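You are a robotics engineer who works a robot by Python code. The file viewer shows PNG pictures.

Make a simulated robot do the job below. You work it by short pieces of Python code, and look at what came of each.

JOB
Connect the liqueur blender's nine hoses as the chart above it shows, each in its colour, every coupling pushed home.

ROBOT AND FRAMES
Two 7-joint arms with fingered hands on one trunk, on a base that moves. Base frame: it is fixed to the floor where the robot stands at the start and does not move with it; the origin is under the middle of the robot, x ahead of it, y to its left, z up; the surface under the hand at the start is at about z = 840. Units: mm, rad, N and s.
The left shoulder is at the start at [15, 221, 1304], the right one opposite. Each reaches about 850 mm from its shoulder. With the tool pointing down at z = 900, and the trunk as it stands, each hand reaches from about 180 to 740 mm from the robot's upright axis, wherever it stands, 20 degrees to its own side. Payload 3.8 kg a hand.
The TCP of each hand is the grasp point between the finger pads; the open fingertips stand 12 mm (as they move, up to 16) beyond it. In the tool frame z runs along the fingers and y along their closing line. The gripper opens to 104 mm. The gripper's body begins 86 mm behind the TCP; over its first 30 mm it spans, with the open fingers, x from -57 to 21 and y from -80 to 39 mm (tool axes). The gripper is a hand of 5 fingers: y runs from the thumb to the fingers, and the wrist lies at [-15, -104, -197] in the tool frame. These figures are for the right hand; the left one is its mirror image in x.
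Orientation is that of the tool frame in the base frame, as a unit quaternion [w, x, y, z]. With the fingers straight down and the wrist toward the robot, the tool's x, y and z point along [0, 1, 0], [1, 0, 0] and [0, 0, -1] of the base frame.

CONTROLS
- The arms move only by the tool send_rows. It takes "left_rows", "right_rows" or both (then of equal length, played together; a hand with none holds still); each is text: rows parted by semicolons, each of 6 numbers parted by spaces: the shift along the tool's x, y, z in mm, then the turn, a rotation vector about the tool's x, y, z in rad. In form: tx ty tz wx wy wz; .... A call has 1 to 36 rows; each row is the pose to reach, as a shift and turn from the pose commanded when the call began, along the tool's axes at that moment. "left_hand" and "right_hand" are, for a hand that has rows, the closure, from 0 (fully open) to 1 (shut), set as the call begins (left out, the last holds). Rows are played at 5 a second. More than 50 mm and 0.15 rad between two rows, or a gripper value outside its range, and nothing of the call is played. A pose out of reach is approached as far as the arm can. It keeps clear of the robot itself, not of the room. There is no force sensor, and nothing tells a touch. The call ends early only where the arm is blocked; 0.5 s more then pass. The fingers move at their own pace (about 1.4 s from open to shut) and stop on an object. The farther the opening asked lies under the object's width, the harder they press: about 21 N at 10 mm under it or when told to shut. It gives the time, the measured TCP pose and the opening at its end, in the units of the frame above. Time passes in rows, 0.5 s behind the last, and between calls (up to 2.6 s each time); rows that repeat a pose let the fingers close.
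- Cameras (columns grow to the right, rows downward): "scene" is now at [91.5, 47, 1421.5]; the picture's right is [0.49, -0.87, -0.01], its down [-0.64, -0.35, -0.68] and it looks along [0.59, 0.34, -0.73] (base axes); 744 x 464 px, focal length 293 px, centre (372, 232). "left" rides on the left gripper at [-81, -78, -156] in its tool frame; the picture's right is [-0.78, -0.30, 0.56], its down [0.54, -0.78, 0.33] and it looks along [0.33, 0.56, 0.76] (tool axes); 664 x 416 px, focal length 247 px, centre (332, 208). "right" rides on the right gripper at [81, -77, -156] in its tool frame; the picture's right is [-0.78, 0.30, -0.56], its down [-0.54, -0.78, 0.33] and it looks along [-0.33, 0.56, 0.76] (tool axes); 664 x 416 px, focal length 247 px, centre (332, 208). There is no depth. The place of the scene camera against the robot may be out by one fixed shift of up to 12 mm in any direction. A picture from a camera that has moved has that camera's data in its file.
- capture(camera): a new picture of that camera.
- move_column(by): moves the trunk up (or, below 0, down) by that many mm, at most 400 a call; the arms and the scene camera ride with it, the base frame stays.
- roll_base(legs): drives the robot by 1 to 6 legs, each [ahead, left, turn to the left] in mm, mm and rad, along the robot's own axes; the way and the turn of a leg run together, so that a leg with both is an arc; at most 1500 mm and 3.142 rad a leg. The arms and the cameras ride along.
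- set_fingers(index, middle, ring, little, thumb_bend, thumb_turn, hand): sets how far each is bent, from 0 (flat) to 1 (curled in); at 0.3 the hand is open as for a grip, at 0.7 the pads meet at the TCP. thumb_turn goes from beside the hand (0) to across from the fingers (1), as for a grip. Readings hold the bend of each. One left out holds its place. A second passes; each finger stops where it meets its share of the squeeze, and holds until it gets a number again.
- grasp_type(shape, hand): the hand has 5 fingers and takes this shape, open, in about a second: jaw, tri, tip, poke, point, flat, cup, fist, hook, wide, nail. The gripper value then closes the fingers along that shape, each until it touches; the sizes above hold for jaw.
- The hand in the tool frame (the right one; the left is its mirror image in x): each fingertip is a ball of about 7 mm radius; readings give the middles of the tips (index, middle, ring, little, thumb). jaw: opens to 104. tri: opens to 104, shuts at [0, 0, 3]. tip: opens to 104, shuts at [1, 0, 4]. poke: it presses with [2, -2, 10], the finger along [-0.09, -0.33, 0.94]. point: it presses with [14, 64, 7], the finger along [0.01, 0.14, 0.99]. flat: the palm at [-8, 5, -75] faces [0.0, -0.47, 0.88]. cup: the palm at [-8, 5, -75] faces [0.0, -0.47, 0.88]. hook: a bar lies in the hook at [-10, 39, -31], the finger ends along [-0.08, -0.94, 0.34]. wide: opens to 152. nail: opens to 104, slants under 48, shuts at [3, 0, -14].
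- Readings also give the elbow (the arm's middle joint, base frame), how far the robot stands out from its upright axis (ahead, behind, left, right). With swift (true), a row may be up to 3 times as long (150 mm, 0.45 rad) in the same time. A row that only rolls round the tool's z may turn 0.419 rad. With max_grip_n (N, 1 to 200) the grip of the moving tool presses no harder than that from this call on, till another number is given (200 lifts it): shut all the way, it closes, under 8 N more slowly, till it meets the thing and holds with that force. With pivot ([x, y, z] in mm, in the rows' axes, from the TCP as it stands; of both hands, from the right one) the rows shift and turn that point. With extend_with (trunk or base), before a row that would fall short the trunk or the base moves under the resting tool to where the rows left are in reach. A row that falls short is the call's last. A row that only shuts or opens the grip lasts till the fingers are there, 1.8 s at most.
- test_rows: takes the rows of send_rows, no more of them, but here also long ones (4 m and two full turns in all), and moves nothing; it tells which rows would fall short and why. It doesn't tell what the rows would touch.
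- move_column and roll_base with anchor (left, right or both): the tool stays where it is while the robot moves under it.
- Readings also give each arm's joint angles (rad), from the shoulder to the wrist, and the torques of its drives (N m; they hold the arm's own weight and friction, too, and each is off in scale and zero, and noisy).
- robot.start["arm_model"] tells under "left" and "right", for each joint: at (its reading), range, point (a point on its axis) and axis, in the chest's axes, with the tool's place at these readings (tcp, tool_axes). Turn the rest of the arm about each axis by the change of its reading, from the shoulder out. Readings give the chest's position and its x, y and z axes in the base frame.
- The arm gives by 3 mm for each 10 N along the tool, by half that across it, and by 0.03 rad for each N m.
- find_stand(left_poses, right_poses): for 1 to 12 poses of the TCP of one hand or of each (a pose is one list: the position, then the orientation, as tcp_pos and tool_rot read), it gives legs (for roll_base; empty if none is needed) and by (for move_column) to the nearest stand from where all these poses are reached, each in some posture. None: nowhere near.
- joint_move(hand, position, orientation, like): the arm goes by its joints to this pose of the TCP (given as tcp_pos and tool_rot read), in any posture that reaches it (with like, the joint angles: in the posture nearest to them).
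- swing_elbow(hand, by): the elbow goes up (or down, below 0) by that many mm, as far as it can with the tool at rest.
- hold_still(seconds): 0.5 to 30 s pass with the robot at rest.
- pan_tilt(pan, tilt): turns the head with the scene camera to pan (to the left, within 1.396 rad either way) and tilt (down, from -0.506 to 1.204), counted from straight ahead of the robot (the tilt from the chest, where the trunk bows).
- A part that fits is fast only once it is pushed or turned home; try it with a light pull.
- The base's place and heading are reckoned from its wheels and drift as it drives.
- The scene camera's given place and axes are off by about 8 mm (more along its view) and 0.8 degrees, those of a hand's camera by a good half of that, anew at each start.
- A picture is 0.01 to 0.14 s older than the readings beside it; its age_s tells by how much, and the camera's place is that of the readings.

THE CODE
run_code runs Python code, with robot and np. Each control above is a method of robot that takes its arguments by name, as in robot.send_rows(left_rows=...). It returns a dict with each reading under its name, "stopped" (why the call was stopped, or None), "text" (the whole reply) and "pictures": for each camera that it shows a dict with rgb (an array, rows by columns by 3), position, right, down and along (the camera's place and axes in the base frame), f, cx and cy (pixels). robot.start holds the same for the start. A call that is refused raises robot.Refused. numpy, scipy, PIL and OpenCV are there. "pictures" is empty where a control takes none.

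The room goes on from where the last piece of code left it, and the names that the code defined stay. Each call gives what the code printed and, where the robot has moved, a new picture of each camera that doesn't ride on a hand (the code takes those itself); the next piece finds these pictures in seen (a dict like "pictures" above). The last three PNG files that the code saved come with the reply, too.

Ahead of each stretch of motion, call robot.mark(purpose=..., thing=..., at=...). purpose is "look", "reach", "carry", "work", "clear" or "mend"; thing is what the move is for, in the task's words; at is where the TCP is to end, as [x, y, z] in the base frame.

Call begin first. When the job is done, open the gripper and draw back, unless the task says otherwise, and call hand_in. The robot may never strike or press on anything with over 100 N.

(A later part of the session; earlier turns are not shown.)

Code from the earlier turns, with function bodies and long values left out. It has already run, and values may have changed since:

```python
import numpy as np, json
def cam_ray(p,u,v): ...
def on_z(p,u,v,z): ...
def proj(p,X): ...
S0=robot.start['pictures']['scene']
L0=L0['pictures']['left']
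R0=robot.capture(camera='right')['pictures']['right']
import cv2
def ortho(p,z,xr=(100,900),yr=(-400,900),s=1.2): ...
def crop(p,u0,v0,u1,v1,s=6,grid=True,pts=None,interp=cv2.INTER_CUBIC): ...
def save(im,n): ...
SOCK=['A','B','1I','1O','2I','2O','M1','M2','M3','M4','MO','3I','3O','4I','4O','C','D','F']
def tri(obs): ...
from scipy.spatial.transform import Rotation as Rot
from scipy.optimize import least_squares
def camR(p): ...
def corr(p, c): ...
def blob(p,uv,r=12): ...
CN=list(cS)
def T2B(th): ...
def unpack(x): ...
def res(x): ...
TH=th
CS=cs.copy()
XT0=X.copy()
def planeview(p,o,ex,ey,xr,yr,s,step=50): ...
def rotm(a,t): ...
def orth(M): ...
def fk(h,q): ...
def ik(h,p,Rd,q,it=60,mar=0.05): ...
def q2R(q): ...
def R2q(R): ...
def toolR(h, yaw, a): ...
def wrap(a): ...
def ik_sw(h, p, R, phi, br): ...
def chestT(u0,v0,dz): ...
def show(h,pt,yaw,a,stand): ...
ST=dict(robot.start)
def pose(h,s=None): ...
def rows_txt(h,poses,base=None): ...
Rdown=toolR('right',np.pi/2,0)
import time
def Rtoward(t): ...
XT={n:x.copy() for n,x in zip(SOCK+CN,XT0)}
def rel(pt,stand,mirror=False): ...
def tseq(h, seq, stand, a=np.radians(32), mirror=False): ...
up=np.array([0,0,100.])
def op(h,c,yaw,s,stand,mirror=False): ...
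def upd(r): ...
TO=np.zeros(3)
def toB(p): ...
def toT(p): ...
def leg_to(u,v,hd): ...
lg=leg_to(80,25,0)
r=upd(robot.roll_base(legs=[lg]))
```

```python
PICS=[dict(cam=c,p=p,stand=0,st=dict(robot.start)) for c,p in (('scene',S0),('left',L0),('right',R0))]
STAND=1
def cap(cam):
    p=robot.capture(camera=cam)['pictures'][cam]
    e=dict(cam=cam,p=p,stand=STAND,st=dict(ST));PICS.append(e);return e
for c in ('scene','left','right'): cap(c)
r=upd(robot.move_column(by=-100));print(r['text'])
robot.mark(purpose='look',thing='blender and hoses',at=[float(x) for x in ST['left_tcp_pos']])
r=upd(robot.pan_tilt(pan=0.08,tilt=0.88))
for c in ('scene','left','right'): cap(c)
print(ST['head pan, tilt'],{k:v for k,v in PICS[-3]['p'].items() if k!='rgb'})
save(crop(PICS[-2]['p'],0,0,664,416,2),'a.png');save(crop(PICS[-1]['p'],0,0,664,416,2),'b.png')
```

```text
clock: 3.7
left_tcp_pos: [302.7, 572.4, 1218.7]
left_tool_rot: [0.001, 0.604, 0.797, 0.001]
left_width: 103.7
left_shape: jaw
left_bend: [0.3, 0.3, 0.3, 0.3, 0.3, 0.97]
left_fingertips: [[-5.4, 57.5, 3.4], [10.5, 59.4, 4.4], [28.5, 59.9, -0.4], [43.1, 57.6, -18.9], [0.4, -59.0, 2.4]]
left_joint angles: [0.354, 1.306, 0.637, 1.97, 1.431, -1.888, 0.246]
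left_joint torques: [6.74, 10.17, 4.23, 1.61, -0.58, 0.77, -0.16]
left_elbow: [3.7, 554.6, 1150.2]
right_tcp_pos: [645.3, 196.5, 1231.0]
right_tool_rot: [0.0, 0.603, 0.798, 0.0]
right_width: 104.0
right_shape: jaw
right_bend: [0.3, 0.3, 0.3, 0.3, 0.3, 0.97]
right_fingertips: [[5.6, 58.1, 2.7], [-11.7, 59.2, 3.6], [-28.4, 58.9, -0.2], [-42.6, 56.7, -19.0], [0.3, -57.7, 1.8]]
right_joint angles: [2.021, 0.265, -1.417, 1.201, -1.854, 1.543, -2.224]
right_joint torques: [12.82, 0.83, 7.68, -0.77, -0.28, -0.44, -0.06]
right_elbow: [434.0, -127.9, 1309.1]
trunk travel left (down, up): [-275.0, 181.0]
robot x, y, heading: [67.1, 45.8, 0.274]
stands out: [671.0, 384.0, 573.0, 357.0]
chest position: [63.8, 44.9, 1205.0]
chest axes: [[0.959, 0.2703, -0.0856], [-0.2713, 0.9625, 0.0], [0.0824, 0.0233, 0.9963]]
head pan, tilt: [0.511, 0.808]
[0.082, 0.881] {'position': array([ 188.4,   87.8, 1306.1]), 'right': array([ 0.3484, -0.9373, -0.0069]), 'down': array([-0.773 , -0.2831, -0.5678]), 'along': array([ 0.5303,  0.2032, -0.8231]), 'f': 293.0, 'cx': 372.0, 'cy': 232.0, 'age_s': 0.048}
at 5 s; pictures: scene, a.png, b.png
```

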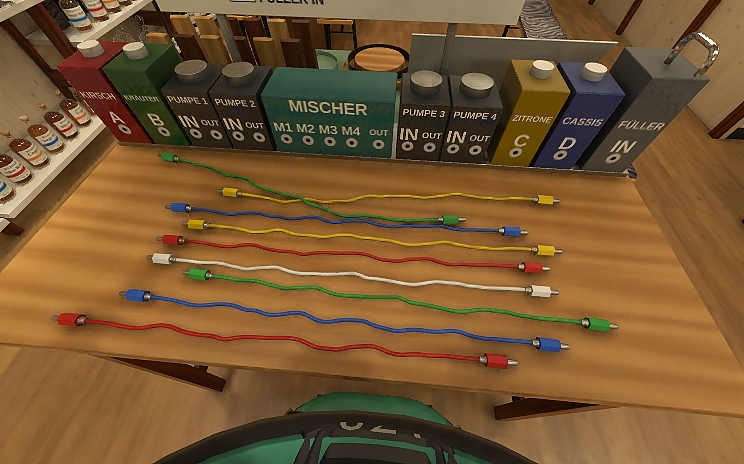

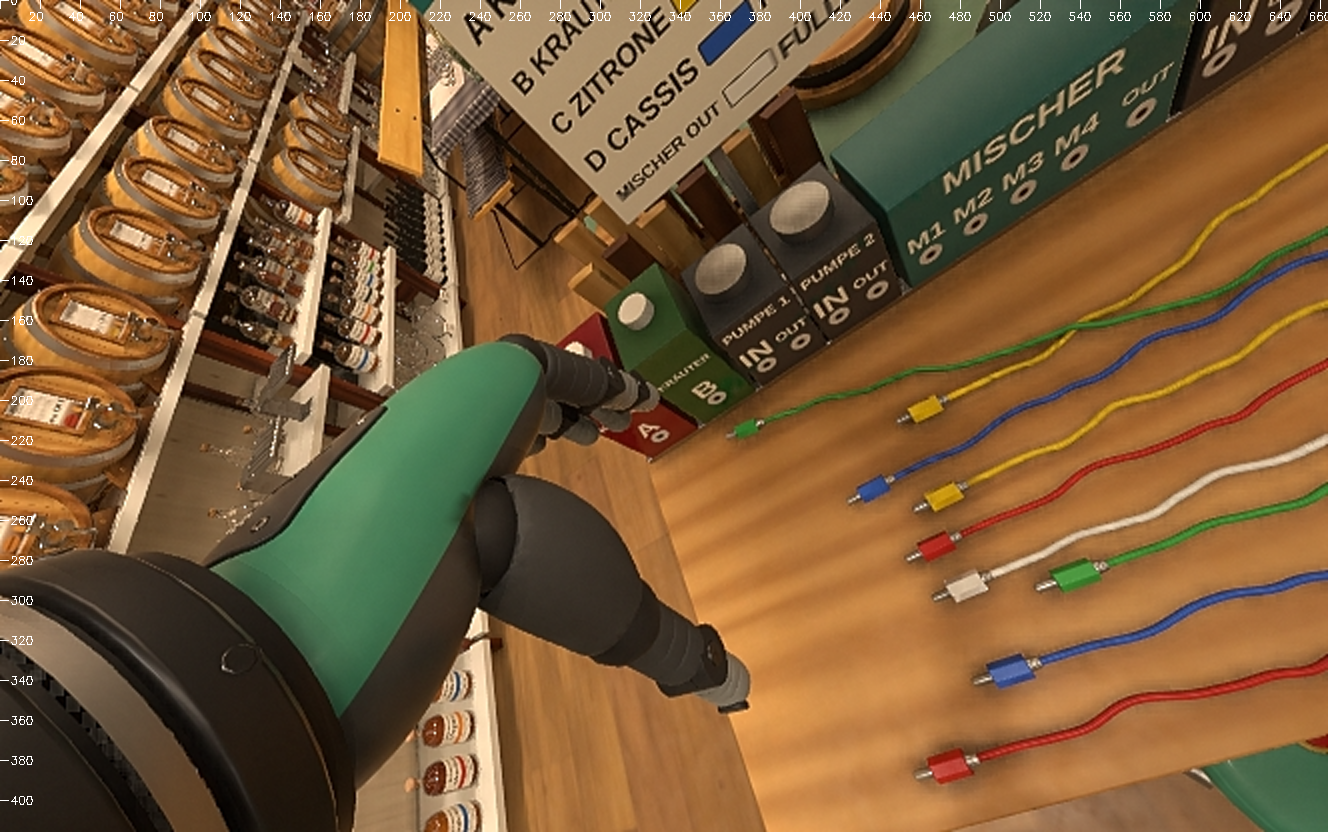

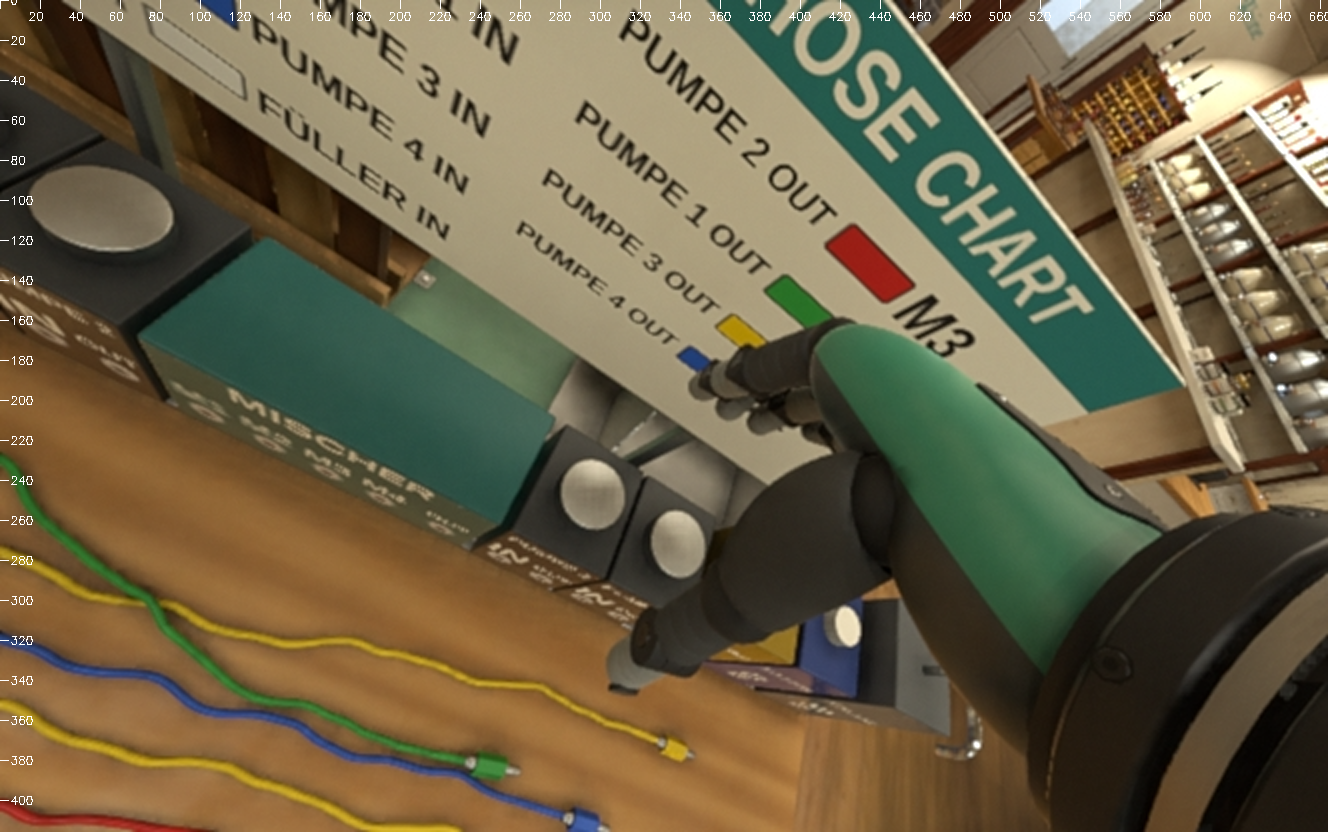

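```python
CAL={'scene':CS[0].copy(),'left':CS[1].copy(),'right':CS[2].copy()}
FR={0:np.array([0,0,TH]),1:np.array([0,0,TH])}   # table frame in the base frame, per stand
SV=XT0[:18,1].copy();UP=703.8;ZS=885.1
def camT(e,cal=None,fr=None):
    c=(cal or CAL)[e['cam']];f=(fr or FR)[e['stand']]
    q=corr(e['p'],c);Rm=T2B(f[2]).T
    q['position']=Rm@(q['position']-[f[0],f[1],0])
    for k in('right','down','along'):q[k]=Rm@q[k]
    return q
def rays(p,U,V): return p['along']+((U-p['cx'])/p['f'])[...,None]*p['right']+((V-p['cy'])/p['f'])[...,None]*p['down']
PSF={'scene':0.45,'left':0.45,'right':0.95}
RO,RI=12.5,4.5
def coarse(e,win=14,which=None):
    p=camT(e);s=1.0
    vs=np.arange(680,-480,-1.);zs=np.arange(ZS+40,ZS-40,-1.);Vg,Zg=np.meshgrid(vs,zs)
    Pn=np.stack([np.full_like(Vg,UP),Vg,Zg],-1);uv=proj(p,Pn).astype(np.float32);uv[((Pn-p['position'])@p['along'])<20]=-50
    im=cv2.remap(p['rgb'].min(2).astype(np.float32),uv[...,0]-.5,uv[...,1]-.5,cv2.INTER_LINEAR)
    yy,xx=np.mgrid[-16:17,-16:17];rr=np.hypot(xx,yy);t=cv2.GaussianBlur(((rr<RO)&(rr>RI)).astype(np.float32),(0,0),1.5)
    m=cv2.matchTemplate(im+np.random.rand(*im.shape).astype(np.float32),t,cv2.TM_CCOEFF_NORMED);out={}
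    for i,v in enumerate(SV):
        c=int(round(680-v))-16;r0=40-16;sub=m[r0-win:r0+win+1,c-win:c+win+1]
        k=np.unravel_index(sub.argmax(),sub.shape)
        out[i]=(680-(c-win+k[1]+16),ZS+40-(r0-win+k[0]+16),float(sub.max()))
    return out
def fit_ring(e,v,z,free=False):
    p=camT(e);H,W=p['rgb'].shape[:2]
    an=np.linspace(0,6.28,16);b=proj(p,np.stack([np.full(16,UP),v+20*np.cos(an),z+20*np.sin(an)],1))
    u0,v0=np.floor(b.min(0)).astype(int)-2;u1,v1=np.ceil(b.max(0)).astype(int)+2
    if u0<-3 or v0<-3 or u1>W+3 or v1>H+3 or u1-u0>160 or v1-v0>160:return None
    u0=max(u0,0);v0=max(v0,0);u1=min(u1,W);v1=min(v1,H)
    ss=3;U,V=np.meshgrid(u0+(np.arange((u1-u0)*ss)+.5)/ss,v0+(np.arange((v1-v0)*ss)+.5)/ss)
    d=rays(p,U,V);t=(UP-p['position'][0])/d[...,0];Y=p['position'][1]+t*d[...,1];Z=p['position'][2]+t*d[...,2]
    dn=lambda a:cv2.resize(a,(u1-u0,v1-v0),interpolation=cv2.INTER_AREA)
    Yc,Zc=dn(Y),dn(Z);m=(np.hypot(Yc-v,Zc-z)<18)&(Zc<z+9)
    if m.sum()<25:return None
    I=p['rgb'][v0:v1,u0:u1].astype(float).mean(2)[m];px=np.sqrt(np.pi*18**2*.8/m.sum())/ss
    def f(x):
        rr=np.hypot(Y-x[0],Z-x[1]);ro,ri=(x[2],x[3]) if free else (RO,RI)
        B=[dn(cv2.GaussianBlur(np.clip((r-rr)/(1.3*px)+.5,0,1),(0,0),PSF[e['cam']]*ss))[m] for r in(ro,ri)]
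        A=np.stack([np.ones(m.sum())]+B,1);c=np.linalg.lstsq(A,I,rcond=None)[0];f.c=c
        return A@c-I
    s=least_squares(f,[v,z]+([RO,RI] if free else []),diff_step=None,x_scale=1,max_nfev=25)
    q=1-np.sum(s.fun**2)/np.sum((I-I.mean())**2)
    if f.c[1]<20 or f.c[2]>-10:q=0
    return s.x,q,proj(p,[UP,s.x[0],s.x[1]])
def detect(e,win=14,qmin=0.8):
    e['sock']={};e['sq']={}
    for i,(v,z,sc) in coarse(e,win).items():
        if sc<0.45:continue
        r=fit_ring(e,v,z)
        if r is not None and r[1]>qmin and np.hypot(r[0][0]-v,r[0][1]-z)<4: e['sock'][i]=r[2];e['sq'][i]=(r[0][0]-SV[i],r[0][1]-ZS,r[1])
    return e
for e in PICS:
    detect(e,18);print(e['cam'],e['stand'],{SOCK[i]:tuple(np.round(x,1).tolist()) for i,x in e['sq'].items()})
e=PICS[6]
for i in (7,9,10,11,15):print(fit_ring(e,SV[i]+e['sq'][i][0],ZS+e['sq'][i][1],True)[:2])
```

```text
scene 0 {'A': (-0.5, 0.1, 0.9), 'B': (-0.3, 0.0, 0.9), '1I': (-0.3, 0.2, 0.9), '1O': (-0.2, 0.2, 0.9), '2I': (-0.7, 0.2, 0.9), '2O': (-0.1, 0.1, 0.9), 'M1': (-0.6, 0.1, 0.9), 'M2': (-0.5, 0.3, 0.9), 'M3': (-0.7, 0.2, 0.9), 'M4': (-0.2, 0.1, 0.9), 'MO': (0.0, 0.2, 0.9), '3I': (0.1, 0.2, 0.9), '3O': (0.2, 0.3, 0.9), '4I': (-0.3, 0.3, 0.9), '4O': (0.2, 0.3, 0.9), 'C': (0.1, 0.2, 0.9), 'D': (-0.1, 0.2, 0.9), 'F': (-0.7, 0.0, 0.9)}
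left 0 {'B': (1.2, -1.2, 0.9), '1I': (0.8, -0.7, 0.9), '1O': (0.8, -0.9, 0.9), '2I': (0.4, -0.7, 0.9), '2O': (0.8, -0.5, 0.9), 'M1': (0.1, -0.5, 0.9), 'M2': (0.1, -0.4, 0.9), 'M3': (-0.1, -0.4, 0.9), 'M4': (-0.0, -0.3, 0.9), 'MO': (-0.1, -0.2, 0.9), '3I': (-0.0, -0.0, 0.9), '3O': (-0.1, 0.1, 0.9), '4I': (-0.8, 0.4, 0.9), '4O': (-0.4, 0.4, 0.9), 'C': (-0.8, 0.6, 0.9), 'D': (-1.2, 0.4, 0.9)}
right 0 {'M3': (-0.4, 1.1, 0.9), 'M4': (0.1, 0.8, 0.9), 'MO': (0.1, 0.7, 0.9), '3I': (0.1, -0.2, 0.9), '3O': (-0.0, 0.0, 0.9), '4I': (-0.8, -0.4, 0.9), '4O': (-0.2, -0.4, 0.9), 'C': (-0.9, -1.0, 0.9), 'D': (-1.2, -0.9, 0.9), 'F': (-2.8, -1.6, 0.9)}
scene 1 {'A': (-7.0, 1.3, 0.9), 'B': (-6.5, 1.3, 0.9), '1I': (-6.2, 1.3, 0.9), '1O': (-5.9, 1.3, 0.9), '2I': (-6.2, 1.4, 0.9), '2O': (-5.6, 1.4, 0.9), 'M1': (-5.8, 1.4, 0.9), 'M2': (-5.6, 1.5, 0.9), 'M3': (-5.8, 1.3, 0.9), 'M4': (-5.4, 1.3, 0.9), 'MO': (-5.0, 1.5, 0.9), '3I': (-4.9, 1.5, 0.9), '3O': (-4.9, 1.4, 0.9), '4I': (-5.4, 1.4, 0.9), '4O': (-5.0, 1.5, 0.9), 'C': (-5.2, 1.3, 0.9), 'D': (-5.5, 1.4, 0.9)}
left 1 {'A': (-2.7, 1.0, 0.9), 'B': (-2.7, 1.2, 0.9), '1I': (-2.4, 1.4, 0.9), '1O': (-2.5, 1.3, 0.9), '2I': (-3.1, 1.4, 0.9), '2O': (-2.6, 1.4, 0.9), 'M1': (-3.3, 1.6, 0.9), 'M2': (-3.3, 1.6, 0.9), 'M3': (-3.7, 1.6, 0.9), 'M4': (-3.5, 1.6, 0.9), 'MO': (-3.6, 1.6, 0.9), '3I': (-3.7, 1.7, 0.9), '3O': (-4.0, 1.7, 0.9)}
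right 1 {'2I': (-3.5, -0.1, 1.0), '2O': (-2.9, -0.3, 1.0), 'M1': (-3.7, -0.7, 0.9), 'M2': (-3.6, -2.5, 0.9), 'M3': (-4.0, -2.6, 0.9), 'M4': (-4.2, -3.5, 0.9), 'MO': (-4.7, -4.7, 0.9), '3O': (-6.9, -6.4, 0.9)}
scene 1 {'A': (-2.2, 4.8, 0.9), 'B': (-1.7, 4.6, 0.9), '1I': (-1.3, 4.4, 0.9), '1O': (-1.0, 4.4, 0.9), '2I': (-1.2, 4.2, 0.9), '2O': (-0.5, 4.1, 0.9), 'M1': (-0.8, 3.9, 0.9), 'M2': (-0.5, 3.6, 0.9), 'M3': (-0.6, 3.6, 0.9), 'M4': (-0.1, 3.5, 0.9), 'MO': (0.2, 3.3, 0.9), '3I': (0.3, 3.1, 0.9), '3O': (0.4, 3.1, 0.9), '4I': (-0.0, 2.8, 0.9), '4O': (0.4, 2.7, 0.9), 'C': (0.2, 2.4, 0.9), 'D': (-0.1, 2.1, 0.9), 'F': (-1.1, 1.8, 0.9)}
left 1 {'A': (-1.9, -1.9, 0.9), 'B': (-2.0, -1.5, 0.9), '1I': (-2.4, -1.3, 0.9), '1O': (-2.5, -0.9, 0.9), '2I': (-3.3, -0.7, 0.9), '2O': (-3.1, -0.5, 0.9), 'M1': (-3.9, -0.4, 0.9), 'M2': (-4.1, -0.1, 0.9), 'M3': (-4.6, 0.0, 0.9), 'M4': (-4.5, 0.3, 0.9), 'MO': (-4.7, 0.6, 0.9), '3I': (-5.0, 0.8, 0.9)}
right 1 {'2I': (-6.2, 5.6, 0.9), '2O': (-5.3, 5.4, 0.9), 'M1': (-4.9, 4.3, 0.9), 'M2': (-4.4, 3.9, 0.9), 'M3': (-4.2, 3.2, 0.9), 'M4': (-3.5, 3.1, 0.9), 'MO': (-3.3, 2.8, 0.9), '3I': (-3.0, 1.5, 1.0), '3O': (-3.2, 1.6, 0.9), '4I': (-4.1, 1.0, 0.9), '4O': (-3.9, 0.3, 0.9)}
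(array([208.40423422, 888.64167586,  11.89431914,   4.75771371]), np.float64(0.9346870579069372))
(array([114.01444918, 888.5188381 ,  12.00088967,   4.80032477]), np.float64(0.9325228561164225))
(array([ 56.80474414, 888.24118335,  11.960125  ,   4.6850622 ]), np.float64(0.9319377138241918))
(array([ -4.380925  , 888.14694678,  12.04408319,   4.82419387]), np.float64(0.9275806608253644))
(array([-228.68284526,  887.45387366,   12.15552526,    4.64663681]), np.float64(0.9462248743106205))
at 5 s; pictures: none, as the robot has not moved
```

```python
RO,RI=12.0,4.7
CN=[k for k in XT if k not in SOCK]
def detect_c(e):
    p=camT(e);e['cpl']={};H,W=p['rgb'].shape[:2]
    for k in CN:
        if k in e.get('skip',()) or k in MOVED: continue
        q=proj(p,XT[k])
        if (XT[k]-p['position'])@p['along']<50 or not(15<q[0]<W-15 and 15<q[1]<H-15):continue
        c=p['rgb'][int(q[1]),int(q[0])].astype(float);c=c/np.linalg.norm(c)
        ref={'g':[.35,.88,.3],'y':[.79,.6,.12],'b':[.3,.45,.84],'r':[.96,.22,.17],'w':[.63,.58,.52]}[k[0]]
        if np.linalg.norm(c-ref)>0.2 or p['rgb'][int(q[1]),int(q[0])].max()<90:continue
        b=blob(p,q,16)
        if 0<np.linalg.norm(b-q)<4.5:e['cpl'][k]=b
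MOVED=set()
for e in PICS: detect(e,18);detect_c(e)
SSH=np.zeros(3)
def camT(e,cal=None,fr=None,ssh=None):
    c=(cal or CAL)[e['cam']];f=(fr or FR)[e['stand']]
    q=corr(e['p'],c);Rm=T2B(f[2]).T
    if e['cam']=='scene': q['position']=q['position']+T2B(e['st']['robot x, y, heading'][2])@(SSH if ssh is None else ssh)
    q['position']=Rm@(q['position']-[f[0],f[1],0])
    for k in('right','down','along'):q[k]=Rm@q[k]
    return q
ZC=849.5
def BA(ref=1,verbose=True,pics=None):
    global SV,UP,ZS,ZC,SSH,TH,TO
    pics=[e for e in (pics or PICS) if e.get('sock') or e.get('cpl')]
    stands=sorted({e['stand'] for e in pics}-{ref});cams=['scene','left','right']
    n=len(pics)
    def un(x):
        cal={c:x[6*i:6*i+6] for i,c in enumerate(cams)};ssh=x[18:21];up,zs,zc,th=x[21:25];sv=x[25:43];k=43
        cc=x[k:k+2*len(CN)].reshape(-1,2);k+=2*len(CN);fr=dict(FR);fr[ref]=np.array([FR[ref][0],FR[ref][1],th])
        for s in stands:fr[s]=x[k:k+3];k+=3
        return cal,ssh,up,zs,zc,sv,cc,fr,x[k:].reshape(n,6)
    sig=np.array([[4,4,8,.008,.008,.008],[3,3,4,.005,.005,.005],[3,3,4,.005,.005,.005]]);sp=np.array([.25,.25,.25,.0009,.0009,.0009])
    def rs(x,detail=False):
        cal,ssh,up,zs,zc,sv,cc,fr,dp=un(x);r=[]
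        for e,d in zip(pics,dp):
            cl={e['cam']:cal[e['cam']]+d};p=camT(e,cl,fr,ssh);a=np.zeros(0);b=np.zeros(0)
            if e.get('sock'):
                ii=list(e['sock']);a=(proj(p,np.stack([np.full(len(ii),up),sv[ii],np.full(len(ii),zs)],1))-np.array([e['sock'][i] for i in ii])).ravel()/0.1
            if e.get('cpl'):
                ii=[CN.index(k) for k in e['cpl']];b=(proj(p,np.c_[cc[ii],np.full(len(ii),zc)])-np.array(list(e['cpl'].values()))).ravel()/e.get('csig',0.35)
            r+=[a,b]
            if detail:print(e['cam'],e['stand'],len(a)//2,len(b)//2,round(0.1*np.sqrt(np.mean(a**2)),2) if len(a) else '-',round(e.get('csig',0.35)*np.sqrt(np.mean(b**2)),2) if len(b) else '-',d[:3].round(2),(d[3:]*1000).round(1))
        r+=[(x[:18].reshape(3,6)/sig).ravel(),ssh/5,(dp/sp).ravel()]
        return np.concatenate(r)
    x0=np.r_[np.concatenate([CAL[c] for c in cams]),SSH,UP,ZS,ZC,FR[ref][2],SV,np.ravel([XT[k][:2] for k in CN]),np.ravel([FR[s] for s in stands]),np.zeros(6*n)]
    s=least_squares(rs,x0,loss='soft_l1',f_scale=2,x_scale='jac',max_nfev=25)
    cal,SSH,UP,ZS,ZC,SV,cc,fr,dp=un(s.x);CAL.update(cal);FR.update(fr)
    for k,c in zip(CN,cc):XT[k]=np.r_[c,ZC]
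    for k,v in zip(SOCK,SV):XT[k]=np.array([UP,v,ZS])
    TH=FR[STAND][2];TO=np.r_[FR[STAND][:2],0]
    if verbose:
        rs(s.x,True);sd=np.sqrt(np.diag(np.linalg.pinv(s.jac.T@s.jac)))
        for i,c in enumerate(cams):print(c,CAL[c][:3].round(2),(CAL[c][3:]*1000).round(1),'sd',sd[6*i:6*i+3].round(1),(sd[6*i+3:6*i+6]*1000).round(1))
        print('ssh',SSH.round(1),'UP ZS ZC',np.round([UP,ZS,ZC],2),sd[21:24].round(2),{k:v.round(4) for k,v in FR.items()})
t0=time.time();BA();print(time.time()-t0,SV.round(1))
for k in CN:print(k,XT[k].round(1),end='; ')
```

```text
scene 0 18 18 0.03 0.37 [ 0.22 -0.1   0.04] [0.3 0.8 1.1]
left 0 16 11 0.04 0.36 [-0.1   0.13 -0.24] [-0.1  0.4 -0.1]
right 0 10 6 0.06 0.38 [-0.17  0.04  0.14] [-0.8 -0.3 -0.2]
scene 1 17 14 0.03 0.17 [-0.14 -0.09 -0.26] [ 0.8 -0.5 -0.5]
left 1 13 8 0.03 0.2 [ 0.06  0.   -0.07] [-0.3  0.5 -0.4]
right 1 8 3 0.06 0.36 [-0.17 -0.05  0.38] [0.9 0.2 0.3]
scene 1 18 18 0.03 0.38 [-0.05  0.22  0.21] [-1.  -0.2 -0.6]
left 1 12 9 0.03 0.15 [ 0.04 -0.15  0.33] [ 0.4 -1.3  0.6]
right 1 11 2 0.05 0.37 [ 0.38 -0.   -0.87] [-0.3 -0.1 -0.1]
scene [5.18 6.67 9.05] [11.1  3.9 -8.5] sd [1.9 3.2 4. ] [1.7 2.2 2.6]
left [-1.34 -3.64 -3.72] [-1.8 -4.1  2.2] sd [2.3 2.7 2.9] [2.5 2.  2.6]
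right [-2.7  -1.9   0.75] [ -8.6 -10.9   2.7] sd [2.5 2.4 2.8] [3.2 2.1 2.6]
ssh [-10.3  -3.9  -7.2] UP ZS ZC [705.49 884.99 847.29] [3.01 3.27 3.34] {0: array([-0.6801,  3.4664,  0.2708]), 1: array([0.    , 0.    , 0.2706])}
3.2624151706695557 [ 623.9  532.9  460.   413.3  363.9  317.3  256.7  209.3  161.8  114.4   57.    -4.4  -50.8 -100.1 -146.1 -228.6 -318.7 -424.1]
g1L [667.5 526.5 847.3]; y1L [575.6 348.4 847.3]; b1L [528.3 433.7 847.3]; y2L [491.4 382.  847.3]; r1L [453.7 412.5 847.3]; wL [414.7 409.5 847.3]; g2L [391.7 334.6 847.3]; b2L [346.6 416.9 847.3]; g1R [546.8 -93.3 847.3]; y1R [ 613.6 -285.3  847.3]; b1R [ 528.8 -205.   847.3]; y2R [ 491.5 -256.6  847.3]; r1R [ 453.9 -226.2  847.3]; wR [ 412.4 -228.9  847.3]; g2R [ 364.6 -303.3  847.3]; b2R [ 327.7 -221.7  847.3]; r2R [ 299.  -141.6  847.3]; r2L [299.8 496.6 847.3];
at 5 s; pictures: none, as the robot has not moved
```

```python
from scipy.spatial.transform import Slerp
A0=np.radians(32)
def poseT(h,s=None):
    p,R=pose(h,s);return toT(p),T2B(TH).T@R
def W(h,p,yaw,a=None,roll=0):
    R=toolR(h,np.radians(yaw),A0 if a is None else np.radians(a))
    if roll: R=rotm([np.cos(np.radians(yaw)),np.sin(np.radians(yaw)),0],np.radians(roll))@R
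    return (np.array(p,float),R)
def plan(h,wps,vmax=42,wmax=0.135,blend=40,acc=14,start=None,endslow=None):
    # smooth rows through waypoints (table frame); vmax mm per row
    wps=[start or poseT(h)]+list(wps);k=vmax/wmax
    Ps=[wps[0][0]];Qs=[Rot.from_matrix(wps[0][1]).as_quat()]
    for (p0,R0_),(p1,R1) in zip(wps[:-1],wps[1:]):
        w=Rot.from_matrix(R0_.T@R1).as_rotvec();L=max(np.linalg.norm(p1-p0),k*np.linalg.norm(w),1e-3);n=max(1,int(np.ceil(L)))
        t=np.arange(1,n+1)/n;Ps+=list(p0+t[:,None]*(p1-p0));qq=(Rot.from_matrix(R0_)*Rot.from_rotvec(t[:,None]*w)).as_quat()
        for q in qq:Qs.append(q if q@Qs[-1]>0 else -q)
    Z=np.c_[np.array(Ps),np.array(Qs)];N=len(Z)
    if len(wps)>2 and blend>0 and N>3:
        b=int(min(blend,N-1));pad=np.r_[2*Z[0]-Z[b:0:-1],Z,2*Z[-1]-Z[-2:-b-2:-1]];ker=np.hanning(2*b+1);ker/=ker.sum()
        Z=np.stack([np.convolve(pad[:,i],ker,'valid') for i in range(7)],1)
    Rr=Rot.from_quat(Z[:,3:]);ds=np.maximum(np.linalg.norm(np.diff(Z[:,:3],axis=0),axis=1),k*(Rr[:-1].inv()*Rr[1:]).magnitude())+1e-6
    s=np.r_[0,np.cumsum(ds)];L=s[-1];sm=(s[1:]+s[:-1])/2
    v=np.minimum(vmax,np.minimum(np.sqrt(2*acc*sm),np.sqrt(2*acc*(L-sm))))
    if endslow: v=np.minimum(v,np.sqrt(endslow[1]**2+2*acc*np.maximum(0,L-sm-endslow[0])))
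    tt=np.r_[0,np.cumsum(ds/np.maximum(v,.5))];n=max(1,int(np.ceil(tt[-1])));idx=np.interp(np.arange(1,n+1)/n*tt[-1],tt,np.arange(N))
    out=[]
    for x in idx:
        z=np.array([np.interp(x,np.arange(N),Z[:,i]) for i in range(7)]);out.append((z[:3],Rot.from_quat(z[3:]).as_matrix()))
    out[-1]=wps[-1]
    return out
def txt(h,rows): return rows_txt(h,rows,poseT(h))
def test(h,rows):
    r=robot.test_rows(**{h+'_rows':txt(h,rows)});t=r['text'].split('\n')[0]
    return t.startswith('every row'),t
def err(h,tgt):
    p,R=poseT(h);return (p-tgt[0]).round(1),np.degrees(Rot.from_matrix(R@tgt[1].T).as_rotvec()).round(2)
def go(h,wps,grip=None,force=False,extra={},rows=None,**kw):
    rows=rows or plan(h,wps,**kw);assert len(rows)<=36,len(rows)
    ok,t=test(h,rows)
    if not ok and not force: raise RuntimeError(t)
    a={h+'_rows':txt(h,rows)};a.update(extra)
    if grip is not None:a[h+'_hand']=float(grip)
    r=upd(robot.send_rows(**a));print(h,len(rows),'rows; err',*err(h,rows[-1]),'width',ST[h+'_width'],'q',np.round(ST[h+'_joint angles'],2),'elbow',toT(ST[h+'_elbow']).round());return r
def mark(purpose,thing,pT): robot.mark(purpose=purpose,thing=thing,at=[float(x) for x in toB(pT).round()])
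c=XT['y1R']
w1=W('left',[500,130,1010],-90,22);w2=W('left',c+[0,10,90],-90)
print(test('left',plan('left',[w1,w2,W('left',c+[0,0,5],-90),w2,W('left',XT['M2']-[70,0,-30],0),W('left',XT['M2']-[16,0,0],0)],vmax=100,wmax=.3)))
mark('reach','yellow hose coupling',c)
r=upd(robot.grasp_type(shape='tip',hand='left'));print({k:ST['left_'+k] for k in('width','shape','bend','fingertips')})
go('left',[w1],grip=0.6);print({k:ST['left_'+k] for k in('width','shape','bend','fingertips')})
e=cap('left');save(crop(e['p'],0,0,664,416,2.5),'a.png')
```

```text
(True, 'every row is in reach')
{'width': 103.6, 'shape': 'tip', 'bend': [0.3, 0.9, 0.92, 0.93, 0.3, 0.97], 'fingertips': [[0.4, 58.6, 3.6], [9.1, -3.5, -43.2], [24.7, -7.9, -51.6], [35.9, -11.2, -57.1], [0.4, -59.0, 2.4]]}
left 13 rows; err [ 0.5  0.2 -0.5] [ 0.14  0.15 -0.14] width 43.3 q [ 0.64  0.9  -0.54  2.39  0.83 -1.44  1.15] elbow [ 237.  465. 1047.]
{'width': 43.3, 'shape': 'tip', 'bend': [0.54, 0.93, 0.95, 0.96, 0.54, 1.0], 'fingertips': [[0.0, 27.0, 3.3], [8.3, -4.2, -47.3], [24.7, -6.9, -55.2], [37.5, -8.6, -61.9], [0.3, -29.6, 3.2]]}
at 9 s; pictures: scene, a.png
```

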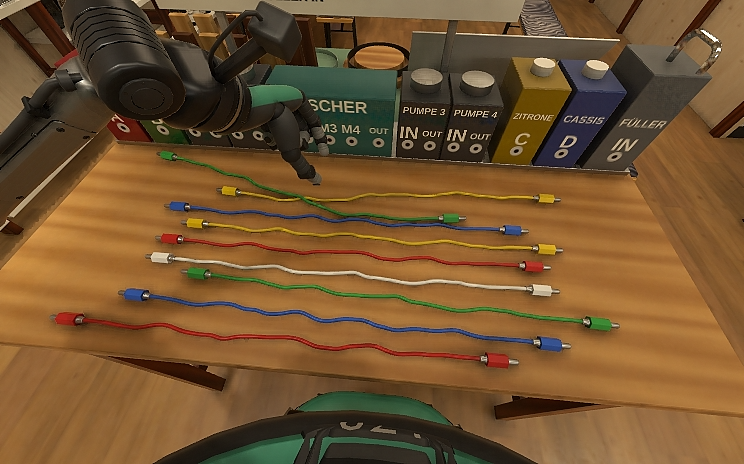

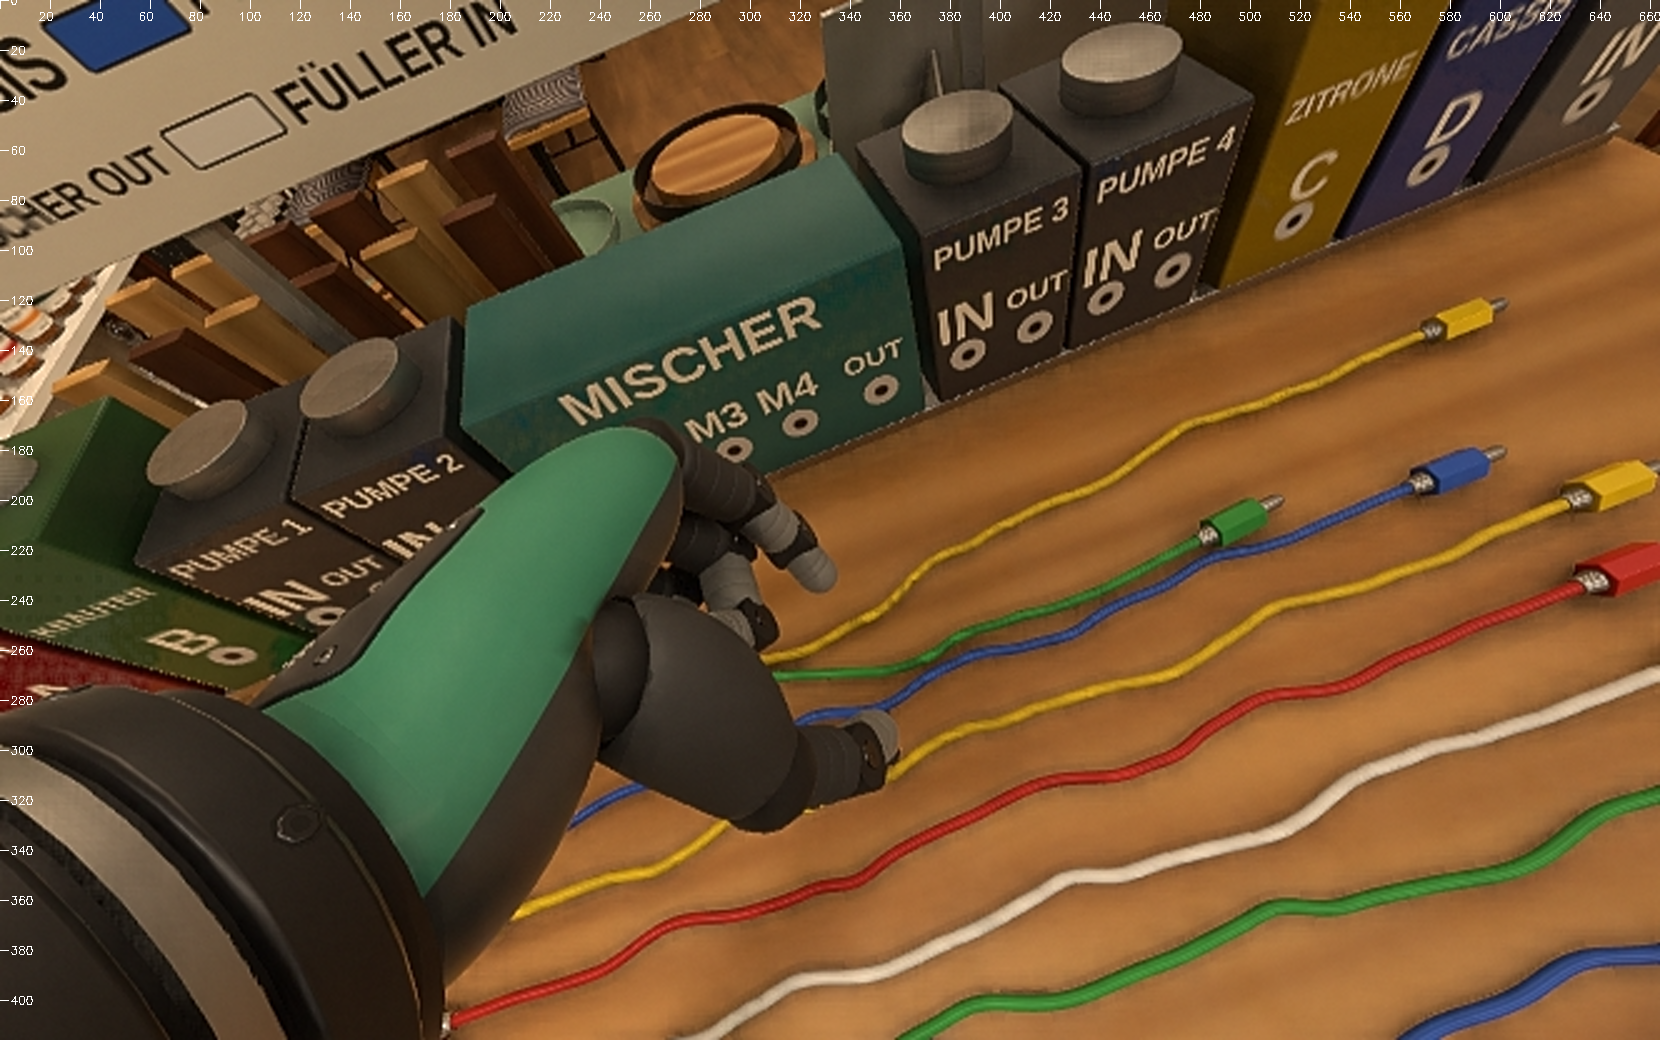

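```python
detect(e);detect_c(e);BA(verbose=False)
c=XT['y1R']
go('left',[W('left',c+[-10,40,75],-90),W('left',c+[0,0,45],-90)],grip=0.66)
print({k:ST['left_'+k] for k in('width','shape','bend','fingertips')})
e=cap('left');e['skip']=['y1R'];detect(e);detect_c(e);save(crop(e['p'],0,0,664,416,2.5),'a.png');save(crop(e['p'],270,190,400,300,10),'b.png')
BA()
```

```text
left 14 rows; err [ 3.3 -0.7  1.2] [-0.04  0.17  0.12] width 32.1 q [ 1.21 -0.33 -1.41  0.85  0.52 -0.84  1.57] elbow [ 358.  129. 1090.]
{'width': 32.1, 'shape': 'tip', 'bend': [0.56, 0.93, 0.95, 0.96, 0.58, 1.0], 'fingertips': [[-1.1, 23.4, 4.2], [8.3, -4.2, -47.3], [24.7, -6.9, -55.2], [36.5, -8.3, -61.8], [0.2, -26.3, 4.4]]}
scene 0 18 18 0.03 0.37 [ 0.26 -0.08  0.03] [0.1 0.9 0.8]
left 0 16 11 0.04 0.38 [-0.18  0.13 -0.3 ] [-0.2  0.   0.4]
right 0 10 6 0.05 0.38 [-0.14  0.02  0.13] [-0.6 -0.2 -0.2]
scene 1 17 14 0.03 0.2 [-0.18 -0.07 -0.14] [ 0.4 -0.4 -0.6]
left 1 13 8 0.03 0.22 [ 0.04  0.06 -0.05] [-0.6  0.4  0.2]
right 1 8 3 0.07 0.37 [-0.26 -0.02  0.43] [ 0.6 -0.   0.3]
scene 1 18 18 0.03 0.41 [-0.05  0.19  0.11] [-0.5 -0.3 -0.3]
left 1 12 9 0.03 0.21 [-0.05 -0.16  0.21] [ 0.7 -1.8  1. ]
right 1 11 2 0.05 0.38 [ 0.43 -0.03 -0.99] [-0.2  0.   0. ]
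left 1 11 4 0.07 0.8 [ 0.36 -0.16  0.09] [ 0.4  0.7 -1.1]
left 1 4 0 0.03 - [-0.14  0.12  0.03] [-0.2  0.  -0.6]
scene [ 4.69  8.94 11.36] [11.4  6.  -7.7] sd [1.9 3.1 3.9] [1.4 1.  0.9]
left [-3.75  0.28  1.51] [ 2.1 -4.8  1. ] sd [1.4 2.3 2.3] [1.5 0.8 0.8]
right [-9.36 -4.44  0.16] [-7.2 -8.3  3.9] sd [1.9 2.3 1.8] [2.3 1.8 1.4]
ssh [-7.6  3.4 -6. ] UP ZS ZC [706.1  884.9  847.12] [2.58 2.4  2.47] {0: array([1.6541, 2.2784, 0.2703]), 1: array([0.    , 0.    , 0.2697])}
at 12 s; pictures: scene, a.png, b.png
```

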